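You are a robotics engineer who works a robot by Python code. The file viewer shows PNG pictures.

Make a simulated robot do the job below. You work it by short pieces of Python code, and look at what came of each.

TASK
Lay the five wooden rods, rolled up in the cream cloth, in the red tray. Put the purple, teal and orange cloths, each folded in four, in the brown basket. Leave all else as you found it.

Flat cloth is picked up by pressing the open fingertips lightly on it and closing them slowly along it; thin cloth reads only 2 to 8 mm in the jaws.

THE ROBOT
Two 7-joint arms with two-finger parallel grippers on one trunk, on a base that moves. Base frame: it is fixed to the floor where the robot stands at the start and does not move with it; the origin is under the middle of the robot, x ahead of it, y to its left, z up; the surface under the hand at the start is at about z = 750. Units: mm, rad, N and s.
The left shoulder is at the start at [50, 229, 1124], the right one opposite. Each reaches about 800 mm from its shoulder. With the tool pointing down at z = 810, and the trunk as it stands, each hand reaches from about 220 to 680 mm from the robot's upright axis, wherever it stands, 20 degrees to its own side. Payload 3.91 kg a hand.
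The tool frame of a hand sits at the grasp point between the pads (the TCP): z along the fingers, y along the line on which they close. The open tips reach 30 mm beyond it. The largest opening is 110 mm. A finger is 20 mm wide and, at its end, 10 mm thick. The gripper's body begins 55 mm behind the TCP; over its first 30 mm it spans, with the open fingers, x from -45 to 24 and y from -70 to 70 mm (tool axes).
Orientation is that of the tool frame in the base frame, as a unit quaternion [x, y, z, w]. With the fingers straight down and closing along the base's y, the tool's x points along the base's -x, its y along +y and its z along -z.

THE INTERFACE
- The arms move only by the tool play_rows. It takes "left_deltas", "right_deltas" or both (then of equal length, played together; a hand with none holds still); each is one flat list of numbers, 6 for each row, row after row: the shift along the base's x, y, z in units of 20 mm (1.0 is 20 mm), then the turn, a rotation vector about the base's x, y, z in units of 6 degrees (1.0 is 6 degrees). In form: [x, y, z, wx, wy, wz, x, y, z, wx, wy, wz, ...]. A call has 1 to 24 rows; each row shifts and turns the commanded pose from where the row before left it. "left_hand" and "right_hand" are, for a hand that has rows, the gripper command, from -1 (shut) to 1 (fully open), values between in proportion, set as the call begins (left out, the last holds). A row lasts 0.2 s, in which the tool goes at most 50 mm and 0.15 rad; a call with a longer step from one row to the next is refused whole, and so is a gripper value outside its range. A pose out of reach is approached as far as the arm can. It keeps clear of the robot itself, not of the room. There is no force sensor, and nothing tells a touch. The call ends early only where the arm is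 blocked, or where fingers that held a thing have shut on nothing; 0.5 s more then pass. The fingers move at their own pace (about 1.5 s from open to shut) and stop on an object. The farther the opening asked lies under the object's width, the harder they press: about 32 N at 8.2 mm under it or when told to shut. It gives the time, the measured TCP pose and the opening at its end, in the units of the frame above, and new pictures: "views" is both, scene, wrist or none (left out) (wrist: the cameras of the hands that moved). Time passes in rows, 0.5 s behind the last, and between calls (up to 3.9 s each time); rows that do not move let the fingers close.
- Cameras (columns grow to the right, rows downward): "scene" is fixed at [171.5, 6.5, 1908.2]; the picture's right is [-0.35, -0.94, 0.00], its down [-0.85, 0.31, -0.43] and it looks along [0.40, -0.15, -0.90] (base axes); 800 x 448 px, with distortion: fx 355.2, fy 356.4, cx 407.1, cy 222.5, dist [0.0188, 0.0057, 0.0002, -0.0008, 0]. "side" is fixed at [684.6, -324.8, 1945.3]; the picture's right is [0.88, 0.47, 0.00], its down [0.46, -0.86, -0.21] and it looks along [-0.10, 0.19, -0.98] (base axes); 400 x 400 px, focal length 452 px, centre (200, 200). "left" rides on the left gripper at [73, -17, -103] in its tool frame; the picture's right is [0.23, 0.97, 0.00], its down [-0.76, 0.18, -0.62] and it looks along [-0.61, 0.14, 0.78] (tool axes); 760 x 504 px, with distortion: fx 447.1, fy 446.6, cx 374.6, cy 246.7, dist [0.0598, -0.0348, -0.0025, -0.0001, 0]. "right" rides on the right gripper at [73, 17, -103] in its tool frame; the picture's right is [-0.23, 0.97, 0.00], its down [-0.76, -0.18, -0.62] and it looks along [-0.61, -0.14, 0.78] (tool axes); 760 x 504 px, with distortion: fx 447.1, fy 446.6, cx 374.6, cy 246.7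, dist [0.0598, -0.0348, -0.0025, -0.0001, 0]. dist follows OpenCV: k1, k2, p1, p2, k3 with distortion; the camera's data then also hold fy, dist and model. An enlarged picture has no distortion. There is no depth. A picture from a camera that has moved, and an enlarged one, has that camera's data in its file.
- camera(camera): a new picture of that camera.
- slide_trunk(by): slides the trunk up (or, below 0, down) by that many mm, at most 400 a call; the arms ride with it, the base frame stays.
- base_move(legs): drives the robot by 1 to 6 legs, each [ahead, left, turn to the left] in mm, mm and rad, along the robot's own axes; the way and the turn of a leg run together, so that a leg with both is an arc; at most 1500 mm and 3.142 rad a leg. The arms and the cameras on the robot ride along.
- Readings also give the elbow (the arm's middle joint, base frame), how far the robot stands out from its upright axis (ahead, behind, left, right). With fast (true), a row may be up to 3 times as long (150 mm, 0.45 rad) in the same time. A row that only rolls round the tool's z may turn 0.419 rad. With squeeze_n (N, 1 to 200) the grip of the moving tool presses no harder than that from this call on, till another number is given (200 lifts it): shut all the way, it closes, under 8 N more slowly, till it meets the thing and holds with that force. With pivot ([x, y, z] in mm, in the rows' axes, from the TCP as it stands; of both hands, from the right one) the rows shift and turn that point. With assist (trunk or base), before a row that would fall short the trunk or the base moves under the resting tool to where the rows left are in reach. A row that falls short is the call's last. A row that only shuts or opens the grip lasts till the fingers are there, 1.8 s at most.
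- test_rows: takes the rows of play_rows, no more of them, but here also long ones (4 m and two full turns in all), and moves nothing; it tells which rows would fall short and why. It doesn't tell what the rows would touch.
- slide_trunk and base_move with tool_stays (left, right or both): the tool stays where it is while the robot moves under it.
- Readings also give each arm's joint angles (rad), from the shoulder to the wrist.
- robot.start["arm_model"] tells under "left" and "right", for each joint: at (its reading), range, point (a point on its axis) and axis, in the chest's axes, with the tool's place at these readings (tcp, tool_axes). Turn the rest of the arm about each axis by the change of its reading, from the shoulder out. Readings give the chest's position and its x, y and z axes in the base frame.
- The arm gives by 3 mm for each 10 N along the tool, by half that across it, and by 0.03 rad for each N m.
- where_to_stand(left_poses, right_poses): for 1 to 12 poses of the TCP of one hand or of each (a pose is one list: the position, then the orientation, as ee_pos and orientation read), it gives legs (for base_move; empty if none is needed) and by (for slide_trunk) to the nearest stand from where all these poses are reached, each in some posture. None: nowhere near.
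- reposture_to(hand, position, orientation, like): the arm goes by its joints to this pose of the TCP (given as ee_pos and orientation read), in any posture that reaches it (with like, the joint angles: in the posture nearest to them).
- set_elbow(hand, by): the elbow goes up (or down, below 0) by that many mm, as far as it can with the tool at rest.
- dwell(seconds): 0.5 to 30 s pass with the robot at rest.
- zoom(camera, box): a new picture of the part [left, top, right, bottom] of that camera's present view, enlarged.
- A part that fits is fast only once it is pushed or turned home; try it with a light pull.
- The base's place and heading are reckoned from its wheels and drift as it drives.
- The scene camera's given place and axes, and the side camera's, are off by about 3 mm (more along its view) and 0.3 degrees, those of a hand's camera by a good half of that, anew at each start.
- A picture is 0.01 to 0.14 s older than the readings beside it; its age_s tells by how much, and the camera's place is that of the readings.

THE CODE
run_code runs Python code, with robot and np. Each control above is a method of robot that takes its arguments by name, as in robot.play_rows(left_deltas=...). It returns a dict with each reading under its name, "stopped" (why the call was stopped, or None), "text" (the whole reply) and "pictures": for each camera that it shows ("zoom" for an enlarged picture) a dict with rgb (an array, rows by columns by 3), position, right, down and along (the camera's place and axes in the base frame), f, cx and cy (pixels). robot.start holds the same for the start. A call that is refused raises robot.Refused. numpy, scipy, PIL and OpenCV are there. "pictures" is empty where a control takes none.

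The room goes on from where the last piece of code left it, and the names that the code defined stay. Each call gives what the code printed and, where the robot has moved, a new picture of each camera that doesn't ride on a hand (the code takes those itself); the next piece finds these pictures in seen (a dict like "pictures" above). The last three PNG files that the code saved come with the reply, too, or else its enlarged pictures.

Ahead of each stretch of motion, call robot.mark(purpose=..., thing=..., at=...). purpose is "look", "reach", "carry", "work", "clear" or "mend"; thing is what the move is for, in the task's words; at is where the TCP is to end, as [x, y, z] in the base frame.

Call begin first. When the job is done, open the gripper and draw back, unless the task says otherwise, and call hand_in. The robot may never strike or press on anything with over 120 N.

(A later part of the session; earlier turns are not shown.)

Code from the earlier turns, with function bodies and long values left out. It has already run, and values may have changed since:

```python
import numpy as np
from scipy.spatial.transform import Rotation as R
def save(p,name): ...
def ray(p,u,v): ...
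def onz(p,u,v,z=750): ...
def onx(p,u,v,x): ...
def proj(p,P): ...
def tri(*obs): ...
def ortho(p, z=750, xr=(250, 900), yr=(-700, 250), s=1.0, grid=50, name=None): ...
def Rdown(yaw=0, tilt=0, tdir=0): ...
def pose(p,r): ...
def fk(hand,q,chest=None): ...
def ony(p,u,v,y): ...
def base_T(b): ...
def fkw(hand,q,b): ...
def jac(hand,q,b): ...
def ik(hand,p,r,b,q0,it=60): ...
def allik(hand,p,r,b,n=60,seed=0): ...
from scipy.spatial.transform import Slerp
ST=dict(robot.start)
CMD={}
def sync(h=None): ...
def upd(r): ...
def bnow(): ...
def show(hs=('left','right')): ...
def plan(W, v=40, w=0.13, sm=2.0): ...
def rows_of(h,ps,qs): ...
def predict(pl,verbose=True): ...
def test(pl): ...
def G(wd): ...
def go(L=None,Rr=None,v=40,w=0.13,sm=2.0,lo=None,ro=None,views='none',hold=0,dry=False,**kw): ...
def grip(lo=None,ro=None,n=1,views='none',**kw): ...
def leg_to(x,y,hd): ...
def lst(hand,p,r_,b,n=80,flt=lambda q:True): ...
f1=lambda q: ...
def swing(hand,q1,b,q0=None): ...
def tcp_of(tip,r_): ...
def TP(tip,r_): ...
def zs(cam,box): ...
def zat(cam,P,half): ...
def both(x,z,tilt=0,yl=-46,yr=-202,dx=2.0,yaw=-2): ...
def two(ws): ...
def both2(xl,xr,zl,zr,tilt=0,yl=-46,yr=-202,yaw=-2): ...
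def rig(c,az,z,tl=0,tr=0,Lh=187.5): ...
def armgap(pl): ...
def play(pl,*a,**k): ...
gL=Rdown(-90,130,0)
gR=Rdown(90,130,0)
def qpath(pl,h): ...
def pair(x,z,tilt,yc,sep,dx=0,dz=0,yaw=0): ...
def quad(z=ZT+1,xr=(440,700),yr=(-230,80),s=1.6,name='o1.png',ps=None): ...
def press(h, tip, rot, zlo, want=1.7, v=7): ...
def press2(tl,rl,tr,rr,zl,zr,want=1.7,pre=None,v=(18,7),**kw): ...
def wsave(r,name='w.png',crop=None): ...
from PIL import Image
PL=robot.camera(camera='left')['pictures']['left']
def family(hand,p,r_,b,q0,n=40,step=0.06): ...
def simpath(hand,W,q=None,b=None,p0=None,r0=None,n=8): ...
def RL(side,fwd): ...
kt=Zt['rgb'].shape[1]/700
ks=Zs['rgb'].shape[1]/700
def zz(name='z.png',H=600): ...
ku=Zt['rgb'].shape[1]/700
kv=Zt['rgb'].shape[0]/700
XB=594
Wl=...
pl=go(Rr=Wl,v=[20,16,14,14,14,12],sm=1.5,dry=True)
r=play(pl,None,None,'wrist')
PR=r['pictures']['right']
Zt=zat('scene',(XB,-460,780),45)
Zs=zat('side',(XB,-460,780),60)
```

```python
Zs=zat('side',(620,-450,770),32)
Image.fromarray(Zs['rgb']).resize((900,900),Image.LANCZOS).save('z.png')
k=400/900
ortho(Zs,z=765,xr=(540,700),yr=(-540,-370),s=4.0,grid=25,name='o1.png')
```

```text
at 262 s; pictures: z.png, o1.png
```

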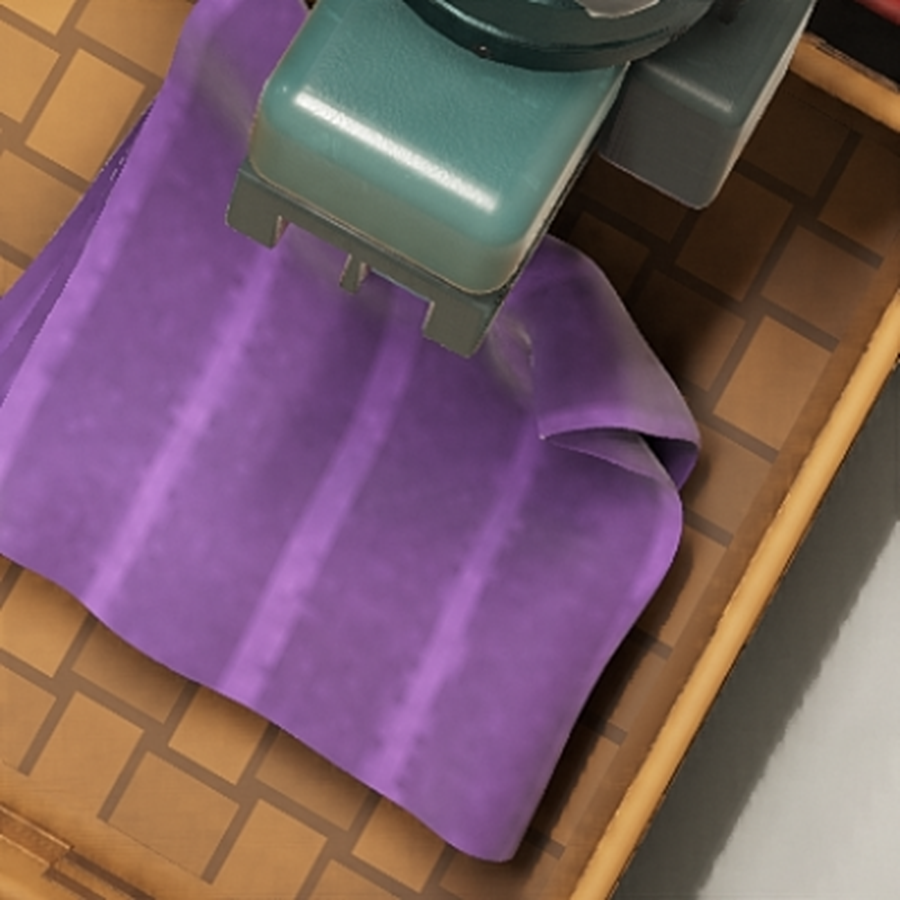

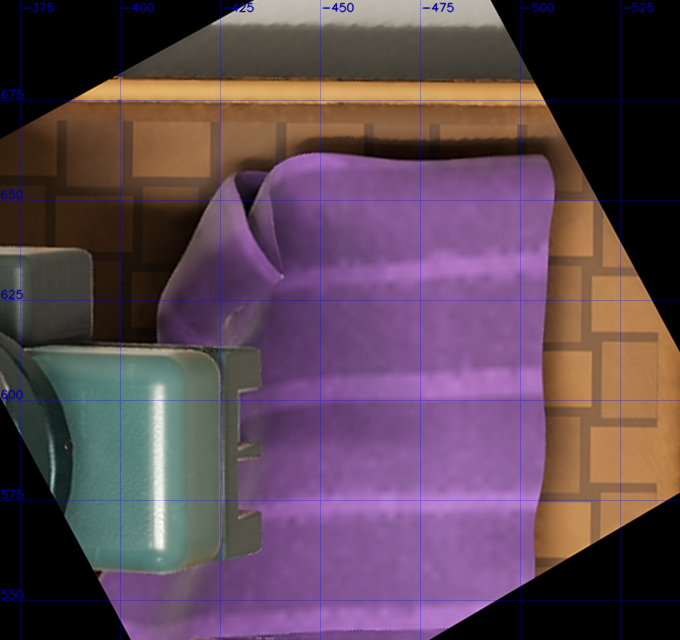

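```python
robot.mark(purpose='clear',thing='purple cloth',at=[XB,-360,885])
grip(ro=18,squeeze_n=200)
r=go(Rr=[TP([XB,-409,800],RL(30,0)),TP([XB,-380,858],RL(28,0))],v=[12,25],views='wrist')
show(('right',))
PR=r['pictures']['right']; save(PR,'w.png')
Zt=zat('scene',(XB,-450,770),40); Zs=zat('side',(XB,-450,770),45); zz()
```

```text
right [ 593.8 -365.3  884. ] err [-0.2  0.6 -0.5] rot err [-0.1 -0.3  0.2] open 18.1 elbow [341.0, -438.1, 1076.0] q [ 1.38  0.69 -1.49  1.33  1.03 -1.78  0.61]
t 264.0 base [43.3, -25.0, 0.003] chest [42.8, -26.7, 1123.0] stopped None
scales [0.7466666666666667, 0.6666666666666666] split at 1071
at 264 s; pictures: scene, side, w.png, z.png
```

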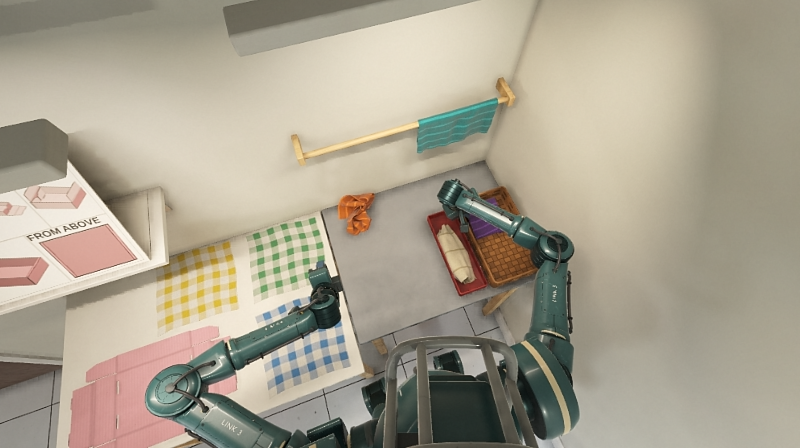

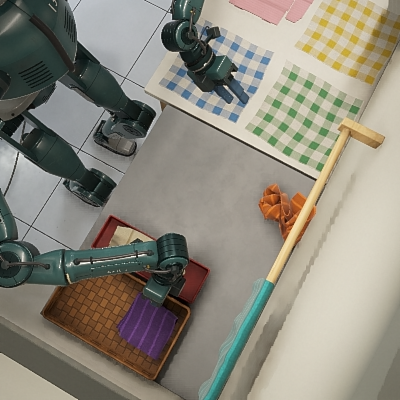

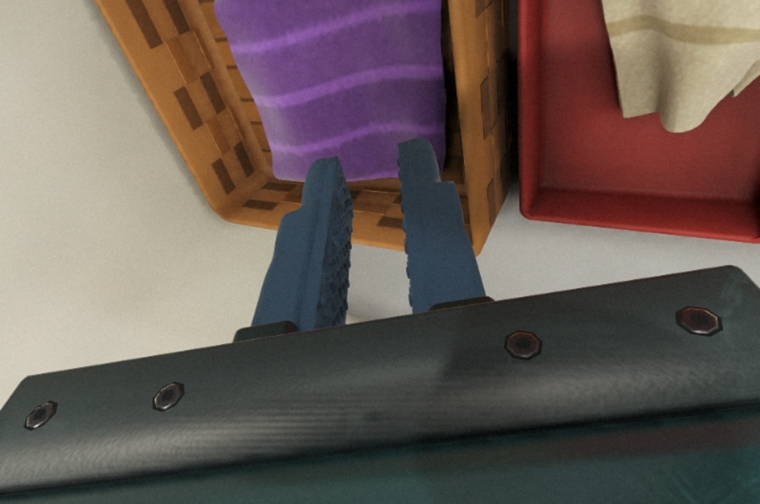

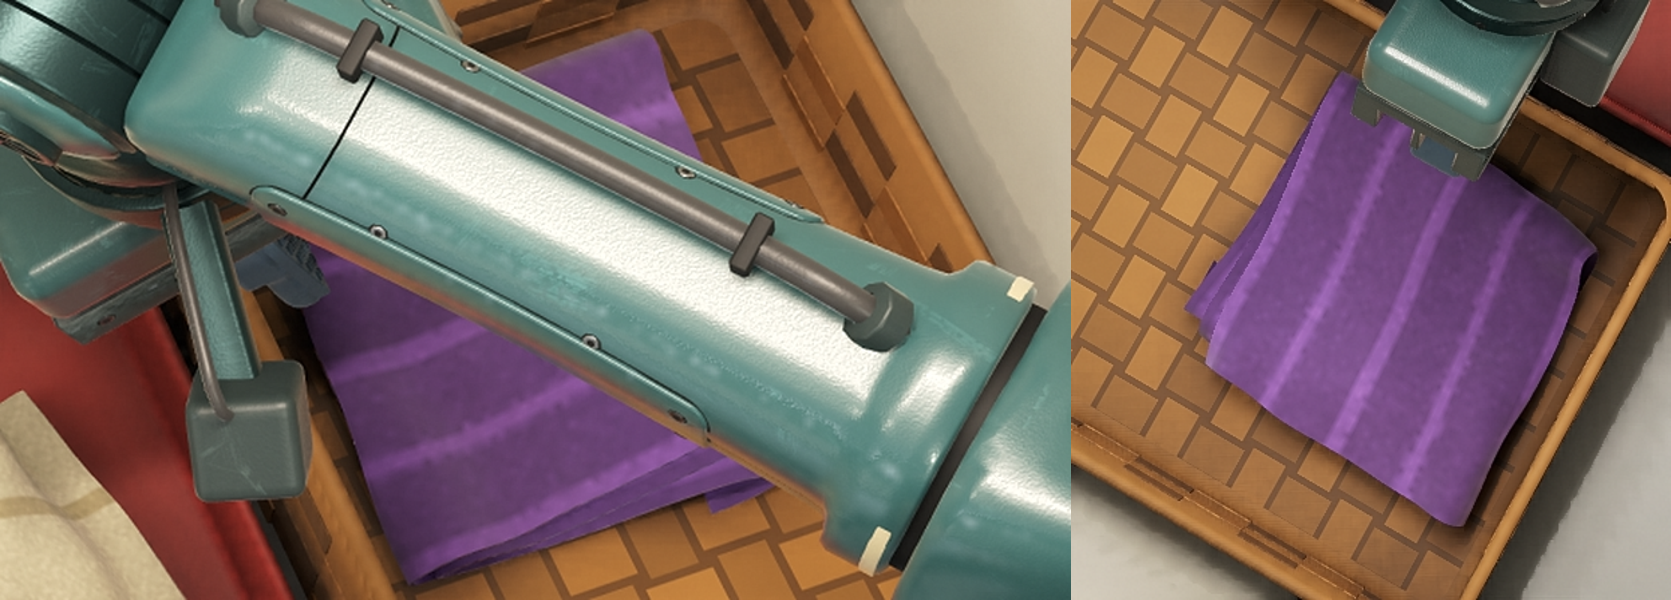

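```python
print(ST['stands out'], ST['trunk travel left (down, up)'])
Zt=zat('scene',(770,-370,1080),55); Zs=zat('side',(770,-370,1080),110); zz()
print(gL.as_matrix(), gR.as_matrix())
```

```text
[600.0, 300.0, 500.0, 480.0] [-344.0, 159.0]
scales [0.7466666666666667, 0.6666666666666666] split at 1071
[[ 0.   -0.64  0.77]
 [ 1.    0.   -0.  ]
 [-0.    0.77  0.64]] [[ 0.    0.64  0.77]
 [-1.    0.    0.  ]
 [-0.   -0.77  0.64]]
at 264 s; pictures: z.png
```

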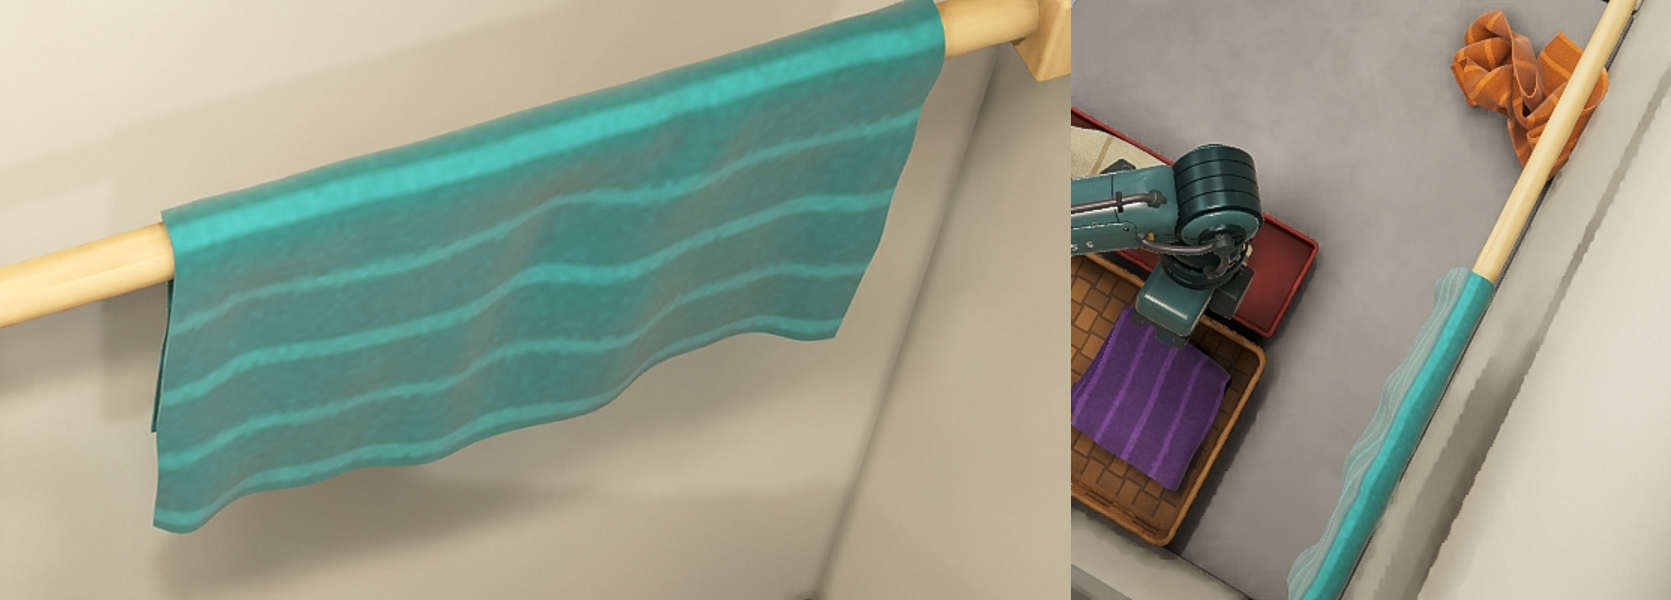

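```python
k=0.746667
ZtT=Zt
for x in (755,762,770):
    print(x,[onx(ZtT,u*k,v*k,x).round(0) for u,v in [(154,525),(185,533),(836,337),(800,339),(750,332)]])
print('back',[onx(ZtT,152*k,431*k,x).round(0) for x in (780,790)])
Z1=zat('side',(765,-255,1030),22); Z2=zat('side',(765,-480,1030),22)
Image.fromarray(np.hstack([np.array(Image.fromarray(z_['rgb']).resize((800,800),Image.LANCZOS)) for z_ in (Z1,Z2)])).save('z.png')
```

```text
755 [array([ 755., -239., 1051.]), array([ 755., -249., 1042.]), array([ 755., -469., 1040.]), array([ 755., -455., 1045.]), array([ 755., -436., 1057.])]
762 [array([ 762., -242., 1040.]), array([ 762., -252., 1031.]), array([ 762., -475., 1030.]), array([ 762., -461., 1035.]), array([ 762., -441., 1047.])]
770 [array([ 770., -245., 1029.]), array([ 770., -256., 1019.]), array([ 770., -481., 1018.]), array([ 770., -467., 1023.]), array([ 770., -447., 1035.])]
back [array([ 780., -247., 1062.]), array([ 790., -252., 1048.])]
at 264 s; pictures: z.png
```

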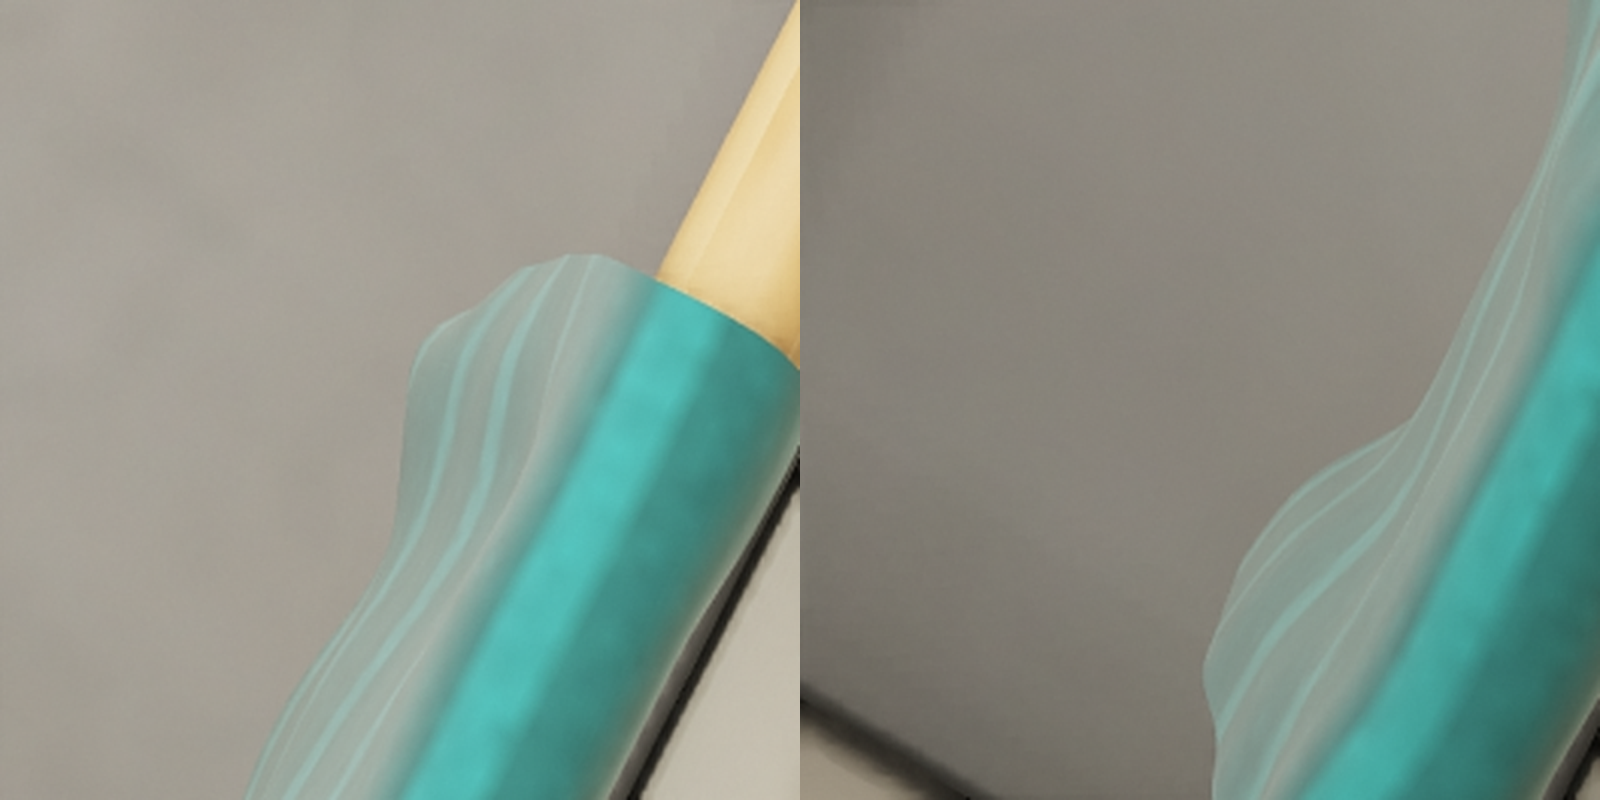

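```python
print('L',tri((ZtT,154*k,525*k),(Z1,478/2,308/2)), [onz(Z1,u/2,v/2,1028).round(0) for u,v in [(478,308),(435,330),(410,380),(395,545)]])
print('R',tri((ZtT,836*k,337*k),(Z2,405/2,675/2)), [onz(Z2,u/2,v/2,1028).round(0) for u,v in [(405,675),(440,565),(510,475),(610,420)]])
```

```text
L (array([ 765.8, -242.2, 1035.7]), [1.2, 1.2]) [array([ 767., -241., 1028.]), array([ 764., -245., 1028.]), array([ 764., -251., 1028.]), array([ 771., -268., 1028.])]
R (array([ 765.9, -479.9, 1023.1]), [1.6, 1.6]) [array([ 765., -480., 1028.]), array([ 763., -469., 1028.]), array([ 765., -458., 1028.]), array([ 772., -448., 1028.])]
at 264 s; pictures: none, as the robot has not moved
```

```python
def G(yaw,tilt,al=0):
    # al>0: fingers lean toward the robot's right within the pad plane
    r_=Rdown(yaw,abs(tilt),0 if tilt>=0 else 180)
    s=1 if r_.apply([1,0,0])[1]>0 else -1
    return r_*R.from_euler('y',-s*al,degrees=True)
print(G(-90,130,20).apply([0,0,1]),G(90,130,20).apply([0,0,1]))
tL=np.array([766,-261,1045.]); tR=np.array([766,-471,1042.])
for by in (-84,-110,-130):
  for cz in (1123,1050):
    for al in (0,12,22):
        r_=G(-90,128,al); wl=tL-220*r_.apply([0,0,1]); sh=np.array([128,by+229-2,cz])
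        wr=tR-220*G(-90,128,0).apply([0,0,1]); sr=np.array([128,by-229-2,cz])
        print(by,cz,al,'L',np.linalg.norm(wl-sh).round(0),'R',np.linalg.norm(wr-sr).round(0))
```

```text
[ 0.72 -0.34  0.6 ] [ 0.72 -0.34  0.6 ]
-84 1123 0 L 652.0 R 536.0
-84 1123 12 L 626.0 R 536.0
-84 1123 22 L 610.0 R 536.0
-84 1050 0 L 632.0 R 511.0
-84 1050 12 L 606.0 R 511.0
-84 1050 22 L 590.0 R 511.0
-110 1123 0 L 636.0 R 529.0
-110 1123 12 L 612.0 R 529.0
-110 1123 22 L 597.0 R 529.0
-110 1050 0 L 615.0 R 503.0
-110 1050 12 L 591.0 R 503.0
-110 1050 22 L 576.0 R 503.0
-130 1123 0 L 624.0 R 524.0
-130 1123 12 L 601.0 R 524.0
-130 1123 22 L 588.0 R 524.0
-130 1050 0 L 603.0 R 499.0
-130 1050 12 L 580.0 R 499.0
-130 1050 22 L 566.0 R 499.0
at 264 s; pictures: none, as the robot has not moved
```

```python
Zs=zat('side',(250,-50,100),75); Zt=zat('scene',(300,-100,200),110)
ortho(Zs,z=100,xr=(0,500),yr=(-450,350),s=1.3,grid=50,name='o1.png')
zz()
```

```text
scales [0.7466666666666667, 0.6666666666666666] split at 1071
at 264 s; pictures: o1.png, z.png
```

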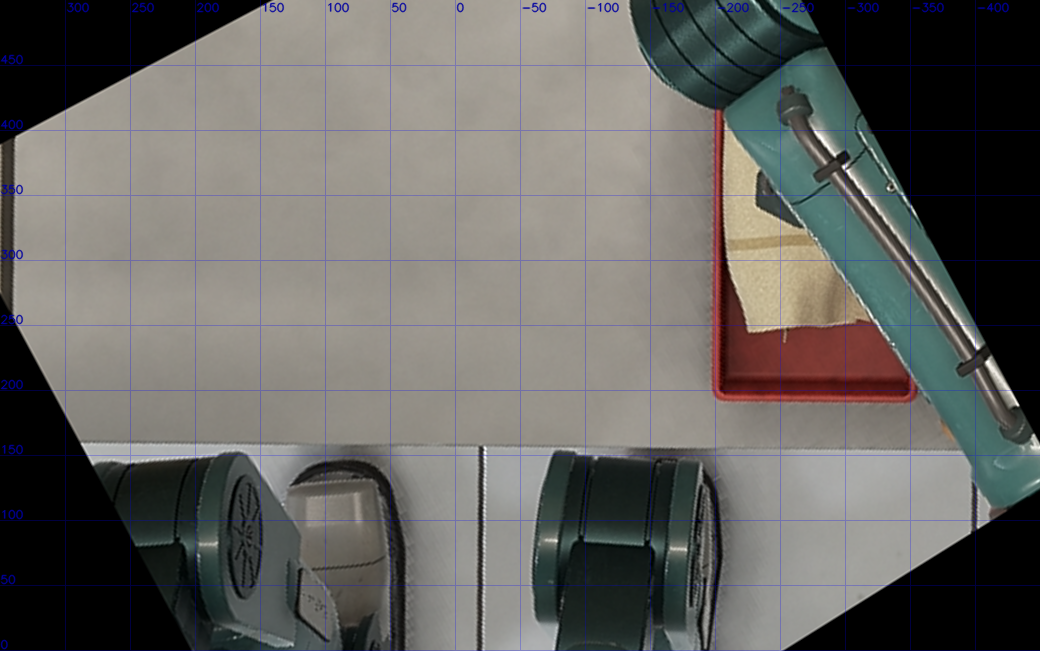

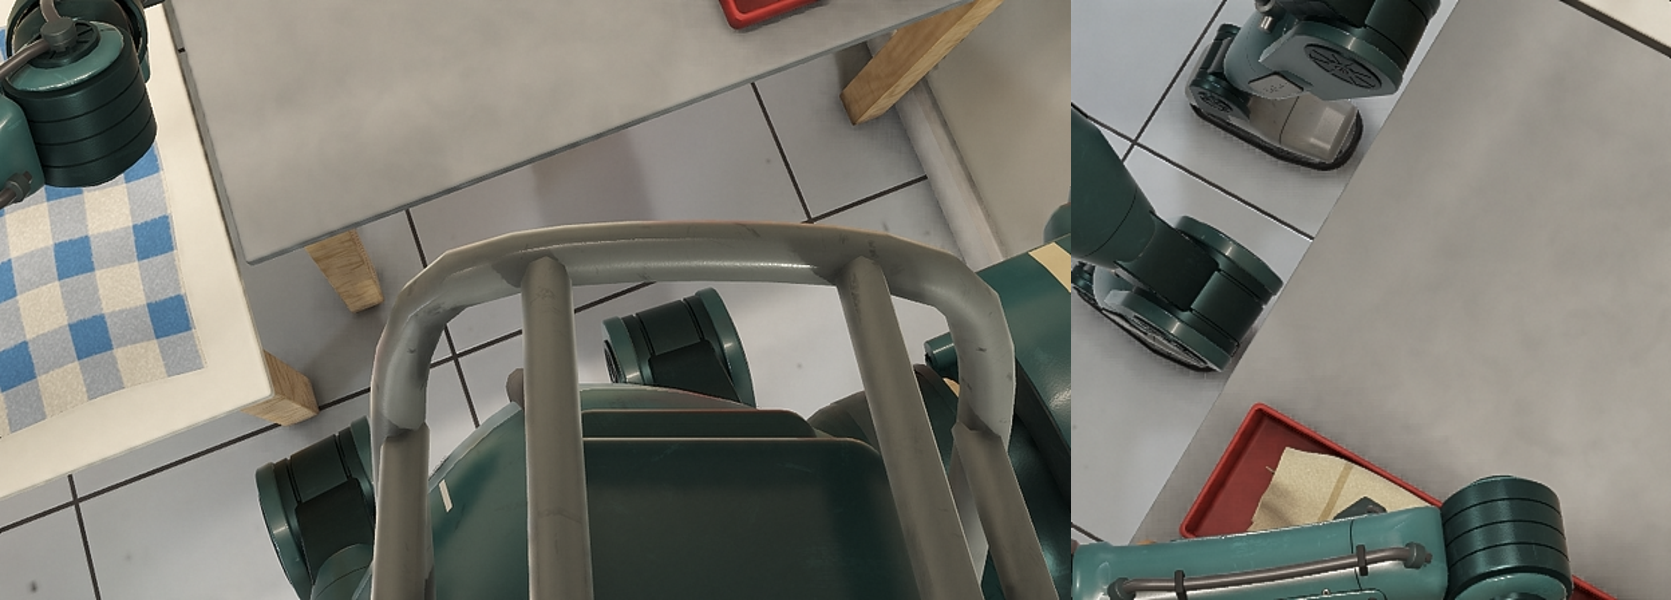

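```python
def xf(w,b0,b1):
    # world pose at stand b0 -> pose after riding with base to b1
    Rz=R.from_euler('z',b1[2]-b0[2]); p=Rz.apply(np.array(w[0])-[b0[0],b0[1],0])+[b1[0],b1[1],0]
    return (p,Rz*w[1])
b0=bnow()
def simteal(b1,aL,yR,aR,tilt=128,verbose=True):
    rl=G(-90,tilt,aL); rr=G(yR,tilt,aR)
    preL=TP(tL-110*rl.apply([0,0,1]),rl); preR=TP(tR-110*rr.apply([0,0,1]),rr)
    wl=xf(preL,b1,b0); wr=xf(preR,b1,b0)
    for h,w,pre,t_,r_,y_,a_ in (('left',wl,preL,tL,rl,-90,aL),('right',wr,preR,tR,rr,yR,aR)):
        print(h)
        q=simpath(h,[w],n=16)
        dy=t_[1]+366
        q=simpath(h,[TP(t_,r_),TP([715,t_[1],1050],G(y_,112,a_)),TP([640,t_[1]+20,1058],G(y_,85,a_)),TP([585,t_[1]+50,1050],G(y_,58,a_))],q=q,b=b1,p0=pre[0],r0=pre[1])
b1=[65,-100,np.radians(-15),1123]
simteal(b1,10,-90,0); simteal(b1,10,90,15)
```

```text
left
  tip [674.  -4. 978.] q [ 1.35  0.   -2.27  1.13 -0.61 -1.76  0.64] elb [ 392.  189. 1042.] err 0.0
  tip [ 766. -261. 1045.] q [ 1.42 -0.06 -2.22  0.8  -0.56 -1.45  0.73] elb [ 456.   -4. 1064.] err 0.0
  tip [ 715. -261. 1050.] q [ 1.57  0.09 -2.09  1.36 -0.34 -1.54  0.49] elb [ 475.   38. 1112.] err 0.0
  tip [ 640. -241. 1058.] q [ 1.68  0.24 -1.83  1.83  0.15 -1.64  0.27] elb [ 481.   83. 1150.] err 0.0
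  tip [ 585. -211. 1050.] q [ 1.69  0.35 -1.55  1.99  0.68 -1.69  0.17] elb [ 481.  117. 1159.] err 0.0
right
  tip [ 732. -225.  974.] q [ 0.83  0.49 -1.14  1.03  1.2   0.99  1.32] elb [ 306. -386.  938.] err 0.0
  tip [ 766. -471. 1042.] q [ 1.1   0.25 -1.19  0.57  1.15  0.92  1.53] elb [ 304. -462.  990.] err 0.0
  tip [ 715. -471. 1050.] q [ 0.86  0.57 -0.89  1.35  1.65  0.41  0.81] elb [ 218. -539.  957.] err 0.0
  tip [ 640. -451. 1058.] q [ 2.1   0.78 -2.43  1.9   2.86  0.74  0.73] elb [ 199. -588. 1227.] err 0.0
  tip [ 585. -421. 1050.] q [ 2.26  0.8  -2.57  1.9   2.86  0.31  0.85] elb [ 176. -589. 1252.] err 0.33
left
  tip [674.  -4. 978.] q [ 1.35  0.   -2.27  1.13 -0.61 -1.76  0.64] elb [ 392.  189. 1042.] err 0.0
  tip [ 766. -261. 1045.] q [ 1.42 -0.06 -2.22  0.8  -0.56 -1.45  0.73] elb [ 456.   -4. 1064.] err 0.0
  tip [ 715. -261. 1050.] q [ 1.57  0.09 -2.09  1.36 -0.34 -1.54  0.49] elb [ 475.   38. 1112.] err 0.0
  tip [ 640. -241. 1058.] q [ 1.68  0.24 -1.83  1.83  0.15 -1.64  0.27] elb [ 481.   83. 1150.] err 0.0
  tip [ 585. -211. 1050.] q [ 1.69  0.35 -1.55  1.99  0.68 -1.69  0.17] elb [ 481.  117. 1159.] err 0.0
right
  tip [ 728. -197.  977.] q [ 1.38  0.29 -2.29  1.11 -0.71 -1.61  1.19] elb [ 386. -330. 1052.] err 0.0
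  tip [ 766. -471. 1042.] q [ 1.4   0.15 -2.25  0.67 -0.67 -1.27  1.33] elb [ 338. -442. 1060.] err 0.0
  tip [ 715. -471. 1050.] q [ 1.67  0.46 -2.27  1.39 -0.51 -1.26  0.99] elb [ 297. -528. 1139.] err 0.0
  tip [ 640. -451. 1058.] q [ 2.04  0.66 -2.32  1.92  0.03 -1.09  0.53] elb [ 232. -568. 1224.] err 0.0
  tip [ 585. -421. 1050.] q [ 2.34  0.6  -2.37  2.04  0.81 -0.95  0.09] elb [ 204. -543. 1297.] err 0.0
at 264 s; pictures: none, as the robot has not moved
```

```python
b1=[76,-130,0.0,1123]
rl=G(-90,126,22); rr=G(90,126,15)
qL,e,pts=ik('left',*TP(tL,rl),b1,[1.42,-0.06,-2.22,0.8,-0.56,-1.45,0.73]); print('L',qL.round(2),e,pts[3].round(0))
for q,e in family('left',*TP(tL,rl),b1,qL)[::6]: print('  ',q.round(2),e.round(0))
print('R')
for q,e in family('right',*TP(tR,rr),b1,[1.4,0.15,-2.25,0.67,-0.67,-1.27,1.33],n=70)[::5]: print('  ',q.round(2),e.round(0))
```

```text
L [ 1.44 -0.24 -2.3   0.72 -0.72 -1.18  0.93] 6.2917663220852565e-06 [ 419.   11. 1072.]
   [ 0.89 -0.25 -0.79  0.72 -2.34 -0.63  0.9 ] [366.   7. 948.]
   [ 0.96 -0.2  -0.99  0.72 -2.07 -0.7   0.82] [378.  20. 959.]
   [ 1.03 -0.17 -1.2   0.72 -1.81 -0.78  0.77] [390.  29. 974.]
   [ 1.12 -0.14 -1.43  0.72 -1.56 -0.87  0.76] [401.  35. 993.]
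   [ 1.21 -0.14 -1.66  0.72 -1.33 -0.97  0.78] [ 410.   36. 1015.]
   [ 1.31 -0.16 -1.9   0.72 -1.09 -1.06  0.82] [ 417.   31. 1037.]
   [ 1.39 -0.2  -2.14  0.72 -0.87 -1.14  0.88] [ 420.   20. 1059.]
   [ 1.48 -0.27 -2.42  0.72 -0.6  -1.22  0.97] [ 418.    2. 1081.]
R
   [ 0.54  0.02  0.15  1.27 -2.85 -0.4   1.34] [ 301. -369.  867.]
   [ 0.53  0.09  0.06  1.27 -2.62 -0.42  1.18] [ 299. -387.  866.]
   [ 0.53  0.16 -0.04  1.27 -2.39 -0.47  1.04] [ 297. -408.  869.]
   [ 0.54  0.25 -0.16  1.27 -2.17 -0.54  0.92] [ 297. -431.  874.]
   [ 0.56  0.34 -0.3   1.27 -1.96 -0.63  0.83] [ 298. -457.  884.]
   [ 0.6   0.44 -0.47  1.27 -1.77 -0.73  0.78] [ 302. -484.  899.]
   [ 0.67  0.54 -0.66  1.27 -1.61 -0.85  0.76] [ 308. -507.  920.]
   [ 0.76  0.62 -0.86  1.27 -1.46 -0.96  0.77] [ 316. -526.  943.]
   [ 0.87  0.68 -1.07  1.27 -1.33 -1.07  0.79] [ 325. -539.  968.]
   [ 0.99  0.72 -1.29  1.27 -1.2  -1.17  0.82] [ 336. -548.  993.]
   [ 1.12  0.73 -1.51  1.27 -1.09 -1.26  0.87] [ 346. -551. 1018.]
   [ 1.25  0.73 -1.73  1.27 -0.97 -1.35  0.92] [ 357. -550. 1043.]
   [ 1.38  0.7  -1.95  1.27 -0.85 -1.43  0.99] [ 369. -545. 1068.]
   [ 1.49  0.65 -2.17  1.27 -0.71 -1.5   1.06] [ 381. -534. 1092.]
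   [ 1.61  0.57 -2.41  1.27 -0.54 -1.58  1.17] [ 395. -514. 1119.]
at 264 s; pictures: none, as the robot has not moved
```

```python
def simteal2(b1,b2,aL,aR,tilt=126,back=85):
    rl=G(-90,tilt,aL); rr=G(90,tilt,aR)
    ax=G(-90,tilt,0).apply([0,0,1])
    preL=TP(tL-back*ax,rl); preR=TP(tR-back*ax,rr)
    wl=xf(preL,b1,b0); wr=xf(preR,b1,b0)
    for h,w,pre,t_,r_,y_,a_,s in (('left',wl,preL,tL,rl,-90,aL,1),('right',wr,preR,tR,rr,90,aR,-1)):
        print(h)
        q=simpath(h,[w],n=16)
        q=simpath(h,[pre,TP(t_,r_)],q=q,b=b1,p0=pre[0],r0=pre[1])
        w2=xf(TP(t_,r_),b1,b2); y=-75+s*106
        W=[w2]+[TP([x,y,z],G(y_,tl,a_)) for x,z,tl in [(640,1058,90),(575,1050,58),(545,1025,42),(490,997,40),(535,946,34),(645,854,24),(566,835,28),(500,759,38)]]
        q=simpath(h,W,q=q,b=b2,p0=w2[0],r0=w2[1])
simteal2([55,-95,np.radians(-15),1123],[-10,-15,0,1123],10,15)
```

```text
left
  tip [706. -20. 995.] q [ 1.37 -0.05 -2.24  1.   -0.56 -1.64  0.66] elb [ 392.  171. 1048.] err 0.0
  tip [ 697. -261.  995.] q [ 1.37 -0.05 -2.24  1.   -0.56 -1.64  0.66] elb [ 444.    5. 1048.] err 0.0
  tip [ 766. -261. 1045.] q [ 1.42 -0.08 -2.21  0.76 -0.53 -1.39  0.74] elb [ 444.   -5. 1064.] err 0.0
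  tip [ 720.    9. 1045.] q [ 1.42 -0.08 -2.21  0.76 -0.53 -1.39  0.74] elb [ 342.  172. 1064.] err 0.0
  tip [ 640.   31. 1058.] q [ 1.81  0.42 -2.08  1.78 -0.07 -1.15  0.48] elb [ 324.  324. 1182.] err 0.0
  tip [ 575.   31. 1050.] q [ 2.06  0.48 -2.    1.92  0.82 -1.01  0.14] elb [ 294.  341. 1249.] err 0.0
  tip [ 545.   31. 1025.] q [ 2.08  0.48 -1.97  1.88  1.22 -0.99 -0.06] elb [ 291.  340. 1256.] err 0.0
  tip [490.  31. 997.] q [ 2.08  0.51 -1.99  2.07  1.15 -1.05  0.11] elb [ 288.  349. 1254.] err 0.0
  tip [535.  31. 946.] q [ 1.96  0.45 -2.03  1.84  1.22 -0.94 -0.06] elb [ 309.  333. 1223.] err 0.0
  tip [645.  31. 854.] q [ 1.65  0.22 -1.98  1.1   1.6  -0.86 -0.68] elb [ 346.  265. 1139.] err 0.0
  tip [566.  31. 835.] q [ 1.74  0.35 -2.12  1.58  1.23 -0.78 -0.16] elb [ 335.  304. 1162.] err 0.0
  tip [500.  31. 759.] q [ 1.53  0.38 -2.18  1.82  0.51 -0.92  0.39] elb [ 333.  315. 1100.] err 0.0
right
  tip [ 761. -223.  992.] q [ 1.39  0.33 -2.23  1.02 -0.74 -1.46  1.22] elb [ 384. -341. 1056.] err 0.0
  tip [ 697. -471.  992.] q [ 1.39  0.33 -2.23  1.02 -0.74 -1.46  1.22] elb [ 303. -487. 1056.] err 0.0
  tip [ 766. -471. 1042.] q [ 1.39  0.15 -2.19  0.62 -0.71 -1.2   1.32] elb [ 328. -435. 1056.] err 0.0
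  tip [ 774. -194. 1042.] q [ 1.39  0.15 -2.19  0.62 -0.71 -1.2   1.32] elb [ 342. -273. 1056.] err 0.0
  tip [ 640. -181. 1058.] q [ 1.77  0.51 -2.03  1.8   0.07 -1.5   0.39] elb [ 315. -379. 1171.] err 0.0
  tip [ 575. -181. 1050.] q [ 1.94  0.6  -1.87  1.95  0.78 -1.49  0.01] elb [ 292. -402. 1213.] err 0.0
  tip [ 545. -181. 1025.] q [ 1.94  0.59 -1.82  1.9   1.08 -1.52 -0.15] elb [ 291. -401. 1215.] err 0.0
  tip [ 490. -181.  997.] q [ 1.93  0.64 -1.83  2.1   1.08 -1.59 -0.01] elb [ 286. -413. 1209.] err 0.0
  tip [ 535. -181.  946.] q [ 1.82  0.57 -1.88  1.87  1.09 -1.47 -0.14] elb [ 304. -396. 1184.] err 0.0
  tip [ 645. -181.  854.] q [ 1.59  0.3  -1.88  1.12  1.22 -1.25 -0.57] elb [ 342. -318. 1124.] err 0.0
  tip [ 566. -181.  835.] q [ 1.62  0.47 -1.96  1.6   1.03 -1.29 -0.2 ] elb [ 325. -367. 1129.] err 0.0
  tip [ 500. -181.  759.] q [ 1.46  0.5  -2.1   1.84  0.6  -1.35  0.23] elb [ 318. -377. 1081.] err 0.0
at 264 s; pictures: none, as the robot has not moved
```

```python
def simbase(h,q,bA,bB,w,n=10):
    for s in np.linspace(0,1,n+1)[1:]:
        q,e,pts=ik(h,w[0],w[1],list(np.array(bA)+(np.array(bB)-np.array(bA))*s),q)
    print('  stay q',q.round(2),'elb',pts[3].round(0),round(e,3)); return q
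def simteal3(b1,b2,aL,aR,tilt=126,back=70,dx=-30):
    rl=G(-90,tilt,aL); rr=G(90,tilt,aR)
    ax=G(-90,tilt,0).apply([0,0,1])
    for h,t_,r_,y_,a_,s in (('left',tL,rl,-90,aL,1),('right',tR,rr,90,aR,-1)):
        print(h); pre=TP(t_-back*ax,r_); q=np.array(ST[h+'_joint angles'])
        if h=='right': q=simbase(h,q,b0,b1,CMD[h]); w=CMD[h]
        else: w=xf(CMD[h],b0,b1)
        q=simpath(h,[pre,TP(t_,r_)],q=q,b=b1,p0=w[0],r0=w[1],n=16)
        w2=xf(TP(t_,r_),b1,b2); y=-75+s*106; yy=(w2[0]+30*r_.apply([0,0,1]))[1]
        W=[w2]+[TP([x,yy+(y-yy)*f,z],G(y_,tl,a_)) for x,z,tl,f in [(620,1058,90,.25),(560,1050,58,.6),(520,1025,42,.9),(490+dx,997,40,1),(535+dx,946,34,1),(645+dx,854,24,1),(566+dx,835,28,1),(500+dx,759,38,1)]]
        if h=='right':
            W+=[TP([552+dx,-77,750],Rdown(0)),TP([552+dx,-77,870],RL(0,3)),TP([480,-300,930],RL(18,0)),TP([450,-465,915],RL(27,0)),TP([450,-492,856],RL(29,0)),TP([450,-425,779],RL(30,0))]
        q=simpath(h,W,q=q,b=b2,p0=w2[0],r0=w2[1])
b1=[55,-82,np.radians(-15),1123]; b2=[-20,5,np.radians(-15),1123]
simteal3(b1,b2,14,15)
```

```text
left
  tip [ 709. -261. 1004.] q [ 1.38 -0.04 -2.22  0.97 -0.61 -1.53  0.67] elb [ 446.   20. 1052.] err 0.0
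  tip [ 766. -261. 1045.] q [ 1.42 -0.08 -2.2   0.75 -0.59 -1.33  0.75] elb [ 444.   10. 1064.] err 0.0
  tip [ 691. -174. 1045.] q [ 1.42 -0.08 -2.2   0.75 -0.59 -1.33  0.75] elb [ 369.   97. 1064.] err 0.0
  tip [ 620. -123. 1058.] q [ 1.71  0.32 -1.94  1.71  0.02 -1.37  0.35] elb [ 396.  214. 1157.] err 0.0
  tip [ 560.  -51. 1050.] q [ 1.85  0.6  -1.75  2.01  0.73 -1.32  0.13] elb [ 377.  301. 1193.] err 0.0
  tip [ 520.   10. 1025.] q [ 1.87  0.82 -1.7   2.13  1.06 -1.29  0.01] elb [ 352.  363. 1188.] err 0.0
  tip [460.  31. 997.] q [ 1.85  0.9  -1.72  2.36  1.02 -1.36  0.15] elb [ 341.  384. 1179.] err 0.0
  tip [505.  31. 946.] q [ 1.75  0.89 -1.78  2.15  1.03 -1.2   0.02] elb [ 347.  380. 1157.] err 0.0
  tip [615.  31. 854.] q [ 1.57  0.72 -1.81  1.54  1.28 -0.93 -0.41] elb [ 374.  333. 1119.] err 0.0
  tip [536.  31. 835.] q [ 1.54  0.82 -1.87  1.91  0.94 -0.98 -0.04] elb [ 360.  362. 1111.] err 0.0
  tip [470.  31. 759.] q [ 1.28  0.8  -1.95  2.08  0.3  -1.11  0.36] elb [ 352.  358. 1050.] err 0.0
right
  stay q [ 1.41  0.16 -1.52  0.99  1.01 -1.77  0.54] elb [ 332. -422. 1075.] 0.0
  tip [ 709. -471. 1001.] q [ 1.43  0.29 -2.34  0.95 -0.65 -1.44  1.3 ] elb [ 311. -464. 1068.] err 0.0
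  tip [ 766. -471. 1042.] q [ 1.41  0.13 -2.31  0.59 -0.62 -1.2   1.38] elb [ 330. -421. 1061.] err 0.0
  tip [ 691. -384. 1042.] q [ 1.41  0.13 -2.31  0.59 -0.62 -1.2   1.38] elb [ 255. -334. 1061.] err 0.0
  tip [ 620. -333. 1058.] q [ 1.94  0.48 -2.31  1.64 -0.03 -1.05  0.66] elb [ 195. -423. 1211.] err 0.0
  tip [ 560. -262. 1050.] q [ 2.25  0.34 -2.32  1.79  0.93 -0.92  0.11] elb [ 176. -379. 1300.] err 0.0
  tip [ 520. -201. 1025.] q [ 2.28  0.21 -2.23  1.75  1.36 -1.01 -0.14] elb [ 189. -340. 1312.] err 0.0
  tip [ 460. -181.  997.] q [ 2.31  0.21 -2.22  1.97  1.32 -1.06  0.06] elb [ 183. -336. 1321.] err 0.0
  tip [ 505. -181.  946.] q [ 2.14  0.12 -2.26  1.71  1.39 -1.   -0.12] elb [ 221. -320. 1279.] err 0.0
  tip [ 615. -181.  854.] q [ 1.7  -0.13 -2.23  0.83  1.64 -1.03 -0.74] elb [ 277. -255. 1150.] err 0.0
  tip [ 536. -181.  835.] q [ 1.87  0.   -2.35  1.42  1.39 -0.91 -0.22] elb [ 263. -293. 1201.] err 0.0
  tip [ 470. -181.  759.] q [ 1.76 -0.01 -2.49  1.7   0.82 -0.98  0.45] elb [ 270. -293. 1166.] err 0.0
  tip [522. -77. 750.] q [ 1.41 -0.24 -2.    0.61  1.8  -1.22  0.58] elb [ 274. -217. 1068.] err 0.0
  tip [522. -77. 870.] q [ 1.68 -0.11 -1.92  0.93  1.84 -1.31  0.73] elb [ 277. -257. 1149.] err 0.0
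  tip [ 480. -300.  930.] q [ 1.9   0.3  -2.08  1.29  1.74 -1.48  0.63] elb [ 227. -377. 1212.] err 0.0
  tip [ 450. -465.  915.] q [ 1.94  0.57 -2.24  1.36  1.55 -1.4   0.46] elb [ 177. -444. 1208.] err 0.0
  tip [ 450. -492.  856.] q [ 1.82  0.56 -2.29  1.29  1.47 -1.29  0.48] elb [ 185. -445. 1178.] err 0.0
  tip [ 450. -425.  779.] q [ 1.67  0.41 -2.3   1.29  1.41 -1.25  0.7 ] elb [ 221. -411. 1139.] err 0.0
at 264 s; pictures: none, as the robot has not moved
```

```python
k=0.746667; ks=2/3
print('R knee inner front',tri((Zt,606*k,320*k),(Zs,(1187-1071)*ks,217*ks)))
print('R knee outer front',tri((Zt,710*k,289*k),(Zs,(1281-1071)*ks,290*ks)))
print('alt',tri((Zt,606*k,320*k),(Zs,(1281-1071)*ks,285*ks)),tri((Zt,710*k,289*k),(Zs,(1235-1071)*ks,360*ks)))
for z in (300,400,450):
    print(z,'L knee outer',onz(Zt,256*k,470*k,z).round(0),'L knee inner',onz(Zt,365*k,420*k,z).round(0),'R inner',onz(Zt,606*k,320*k,z).round(0),'R outer',onz(Zt,710*k,289*k,z).round(0))
print('white leg',[onz(Zt,u*k,v*k,0).round(0) for u,v in [(285,425),(318,412),(310,378)]])
print('grey leg',[onz(Zt,u*k,v*k,0).round(0) for u,v in [(355,313),(382,303),(857,125),(842,95)]])
```

```text
R knee inner front (array([ 231.2, -126.4,  647.7]), [16.5, 16.5])
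R knee outer front (array([ 261.6, -171.8,  555.8]), [37.5, 37.5])
alt (array([ 251.8, -128.3,  447.7]), [3.1, 3.1]) (array([ 248.1, -208.8,  452.3]), [9.5, 9.5])
300 L knee outer [250. 176. 300.] L knee inner [255.  78. 300.] R inner [ 258. -145.  300.] R outer [ 250. -240.  300.]
400 L knee outer [245. 166. 400.] L knee inner [250.  73. 400.] R inner [ 253. -135.  400.] R outer [ 245. -225.  400.]
450 L knee outer [243. 161. 450.] L knee inner [247.  71. 450.] R inner [ 250. -131.  450.] R outer [ 243. -217.  450.]
white leg [array([294., 168.,   0.]), array([294., 133.,   0.]), array([327., 131.,   0.])]
grey leg [array([370.,  68.,   0.]), array([370.,  39.,   0.]), array([ 364., -503.,    0.]), array([ 399., -501.,    0.])]
at 264 s; pictures: none, as the robot has not moved
```

```python
robot.mark(purpose='reach',thing='teal cloth',at=[742,-366,1027])
lg=leg_to(b1[0],b1[1],b1[2]); print(lg)
r=robot.base_move(legs=[lg],tool_stays='right'); upd(r); sync()
print(r['text'][:600]); show(); print(bnow())
```

```text
[19.061792449826406, -55.155436829705465, -0.2629993872231499]
time: 266.8
left_ee_pos: [559.1, -60.2, 952.0]
left_orientation: [0.734, 0.562, 0.23, 0.305]
left_opening: 44.5
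left_joint angles: [1.794, 0.784, -1.953, 2.215, 0.744, -1.253, 0.08]
left_elbow: [436.0, 265.1, 1167.9]
right_ee_pos: [596.0, -363.2, 883.3]
right_orientation: [-0.001, 0.971, -0.241, -0.001]
right_opening: 18.1
right_joint angles: [1.4, 0.141, -1.503, 0.972, 0.993, -1.773, 0.538]
right_elbow: [334.1, -419.0, 1071.8]
trunk travel left (down, up): [-343.0, 160.0]
robot x, y, heading: [55.7, -86.6, -0.26]
stands out: [640.0, 300.0, 500.0, 320.0]
chest position: [55.2, -83.4, 1123.5]
c
left [559.1 -60.2 952. ] err [0. 0. 0.] rot err [0. 0. 0.] open 44.5 elbow [436.0, 265.1, 1167.9] q [ 1.79  0.78 -1.95  2.22  0.74 -1.25  0.08]
right [ 596.  -363.2  883.3] err [0. 0. 0.] rot err [0. 0. 0.] open 18.1 elbow [334.1, -419.0, 1071.8] q [ 1.4   0.14 -1.5   0.97  0.99 -1.77  0.54]
t 266.8 base [55.7, -86.6, -0.26] chest [55.2, -83.4, 1123.5] stopped None
[55.2, -83.4, -0.25982293353213787, 1123.5]
at 267 s; pictures: scene, side
```

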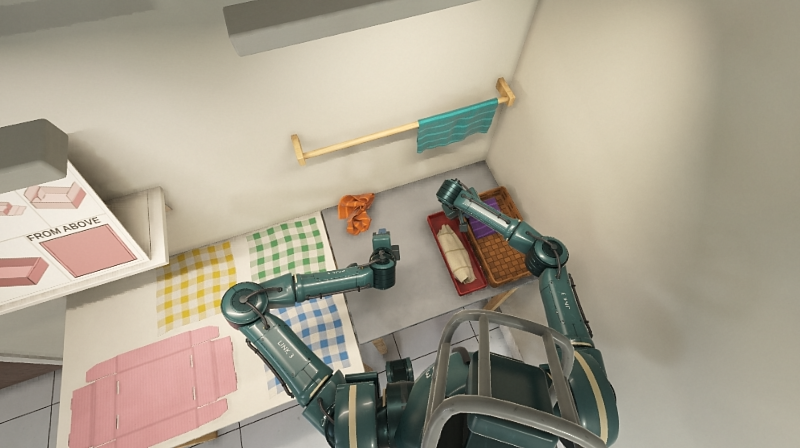

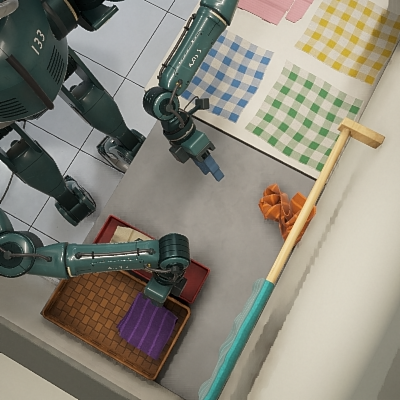

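```python
rl=G(-90,126,14); rr=G(90,126,15)
def wristpath(h,tip1,r1,n=4,bulge=(0,0,0)):
    p0,r0=CMD[h]; w0=p0-190*r0.apply([0,0,1]); w1=np.array(tip1)-220*r1.apply([0,0,1])
    sl=Slerp([0,1],R.concatenate([r0,r1])); out=[]
    for s in np.linspace(0,1,n+1)[1:]:
        r_=sl(s); w=w0+(w1-w0)*s+np.array(bulge)*4*s*(1-s); out.append((w+190*r_.apply([0,0,1]),r_))
    return out
Rw=wristpath('right',[714,-471,1018],rr,5,(-30,10,15)); Lw=wristpath('left',[714,-261,1022],rl,5,(0,20,0))
simpath('right',Rw); simpath('left',Lw)
pl=go(L=Lw,Rr=Rw,v=40,w=0.14,dry=True); print(armgap(pl))
```

```text
tip [ 630. -439.  875.] q [ 1.43  0.28 -1.66  1.17  0.73 -1.61  0.57] elb [ 318. -458. 1080.] err 0.0
  tip [ 667. -480.  911.] q [ 1.47  0.36 -1.81  1.27  0.4  -1.46  0.66] elb [ 306. -481. 1088.] err 0.0
  tip [ 697. -497.  954.] q [ 1.49  0.4  -1.95  1.27  0.03 -1.35  0.8 ] elb [ 300. -492. 1092.] err 0.0
  tip [ 713. -492.  994.] q [ 1.48  0.39 -2.09  1.19 -0.36 -1.32  1.01] elb [ 300. -491. 1087.] err 0.0
  tip [ 714. -471. 1018.] q [ 1.43  0.33 -2.23  0.98 -0.72 -1.39  1.24] elb [ 307. -475. 1070.] err 0.0
  tip [638. -97. 942.] q [ 1.71  0.68 -1.99  2.07  0.38 -1.25  0.19] elb [ 452.  235. 1150.] err 0.0
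  tip [ 682. -132.  961.] q [ 1.63  0.55 -2.02  1.89  0.05 -1.29  0.3 ] elb [ 465.  197. 1131.] err 0.0
  tip [ 709. -171.  984.] q [ 1.56  0.4  -2.04  1.67 -0.24 -1.35  0.4 ] elb [ 472.  151. 1111.] err 0.0
  tip [ 720. -214. 1006.] q [ 1.49  0.22 -2.08  1.4  -0.48 -1.43  0.51] elb [ 470.   96. 1088.] err 0.0
  tip [ 714. -261. 1022.] q [ 1.39 -0.   -2.14  1.01 -0.66 -1.5   0.62] elb [ 450.   30. 1057.] err 0.0
pred left rows 17 q [ 1.39 -0.   -2.13  1.01 -0.67 -1.5   0.62] elbow [ 450.   30. 1056.] min y 30.0 max err 0.0
pred right rows 17 q [ 1.43  0.33 -2.23  0.98 -0.72 -1.39  1.24] elbow [ 307. -476. 1070.] min y -493.0 max err 0.0
test: every row is in reach
[245. 237. 229. 223. 219. 217. 216. 215. 215. 214. 213. 211. 209. 207. 203. 201. 200.]
at 267 s; pictures: scene, side
```

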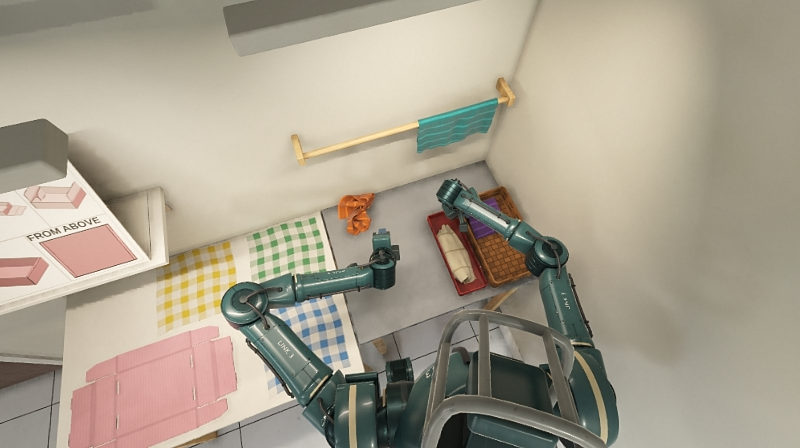

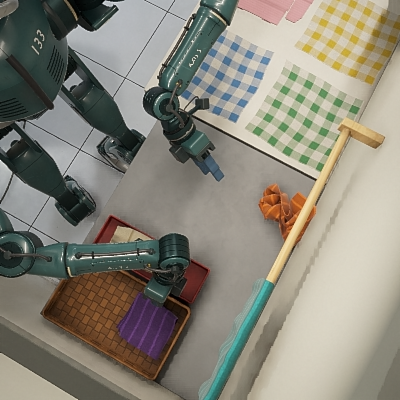

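```python
Rw=wristpath('right',[718,-469,1018],rr,5,(-18,42,12)); Lw=wristpath('left',[716,-261,1022],rl,5,(0,30,0))
pl=go(L=Lw,Rr=Rw,v=40,w=0.14,dry=True); print(armgap(pl))
r=play(pl,44,44,'wrist',guard=-480,squeeze_n=200)
show()
PL=r['pictures']['left']; PR=r['pictures']['right']
Image.fromarray(np.hstack([PL['rgb'],PR['rgb']])).save('w.png')
Zt=zat('scene',(740,-366,1040),55); Zs=zat('side',(740,-366,1030),90); zz()
```

```text
pred left rows 17 q [ 1.38 -0.   -2.12  1.   -0.68 -1.49  0.62] elbow [ 450.   31. 1054.] min y 31.0 max err 0.0
pred right rows 17 q [ 1.45  0.3  -2.28  0.96 -0.67 -1.4   1.27] elbow [ 312. -468. 1073.] min y -471.0 max err 0.0
test: every row is in reach
[244. 233. 220. 210. 202. 196. 193. 190. 190. 190. 191. 192. 193. 195. 196. 198. 198.]
Traceback (most recent call last):
  File "code126", line 4, in <module>
    r=play(pl,44,44,'wrist',guard=-480,squeeze_n=200)
  File "code72", line 5, in play
    r=_play2(pl,*a,**k)
  File "code58", line 9, in play
    return _play(pl,*a,**k)
  File "code10", line 67, in play
    if lo is not None: a['left_hand']=G(lo)
                                      ~^^^^
TypeError: G() missing 1 required positional argument: 'tilt'
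at 267 s; pictures: scene, side
```

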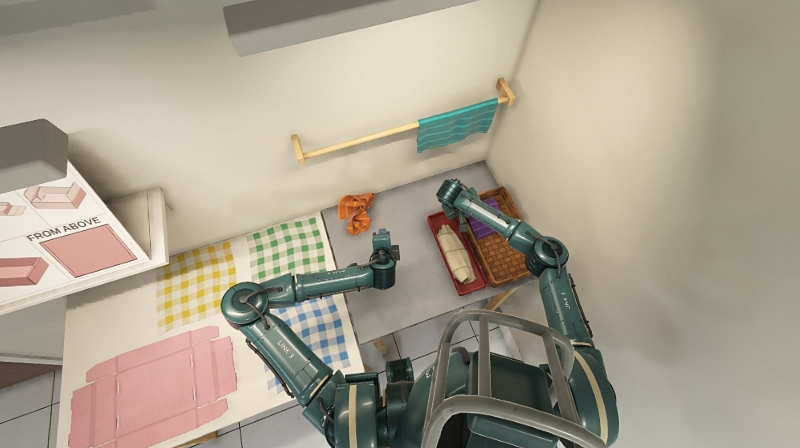

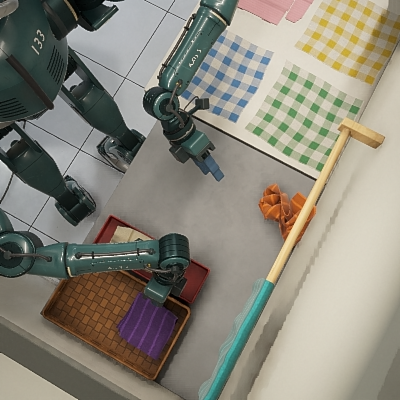

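```python
GO=G
def G(o): return float(np.clip(o/55.0-1,-1,1))
```

```text
at 267 s; pictures: none, as the robot has not moved
```

```python
r=play(pl,44,44,'wrist',guard=-480,squeeze_n=200)
show()
PL=r['pictures']['left']; PR=r['pictures']['right']
Image.fromarray(np.hstack([PL['rgb'],PR['rgb']])).save('w.png')
Zt=zat('scene',(740,-366,1040),55); Zs=zat('side',(740,-366,1030),90); zz()
```

```text
left [ 692.1 -254.3 1005.1] err [-0.4 -0.6  0.2] rot err [-0.1  0.1  0.1] open 44.5 elbow [450.0, 30.0, 1054.1] q [ 1.38  0.   -2.12  1.   -0.68 -1.48  0.61]
right [ 694.5 -461.2 1001. ] err [-0.1  0.   0. ] rot err [ 0.1 -0.   0.1] open 44.1 elbow [305.2, -476.1, 1062.2] q [ 1.4   0.33 -2.16  0.96 -0.78 -1.36  1.23]
t 270.6 base [55.7, -86.7, -0.26] chest [55.3, -83.6, 1123.4] stopped None
scales [0.7466666666666667, 0.6666666666666666] split at 1071
at 271 s; pictures: scene, side, w.png, z.png
```

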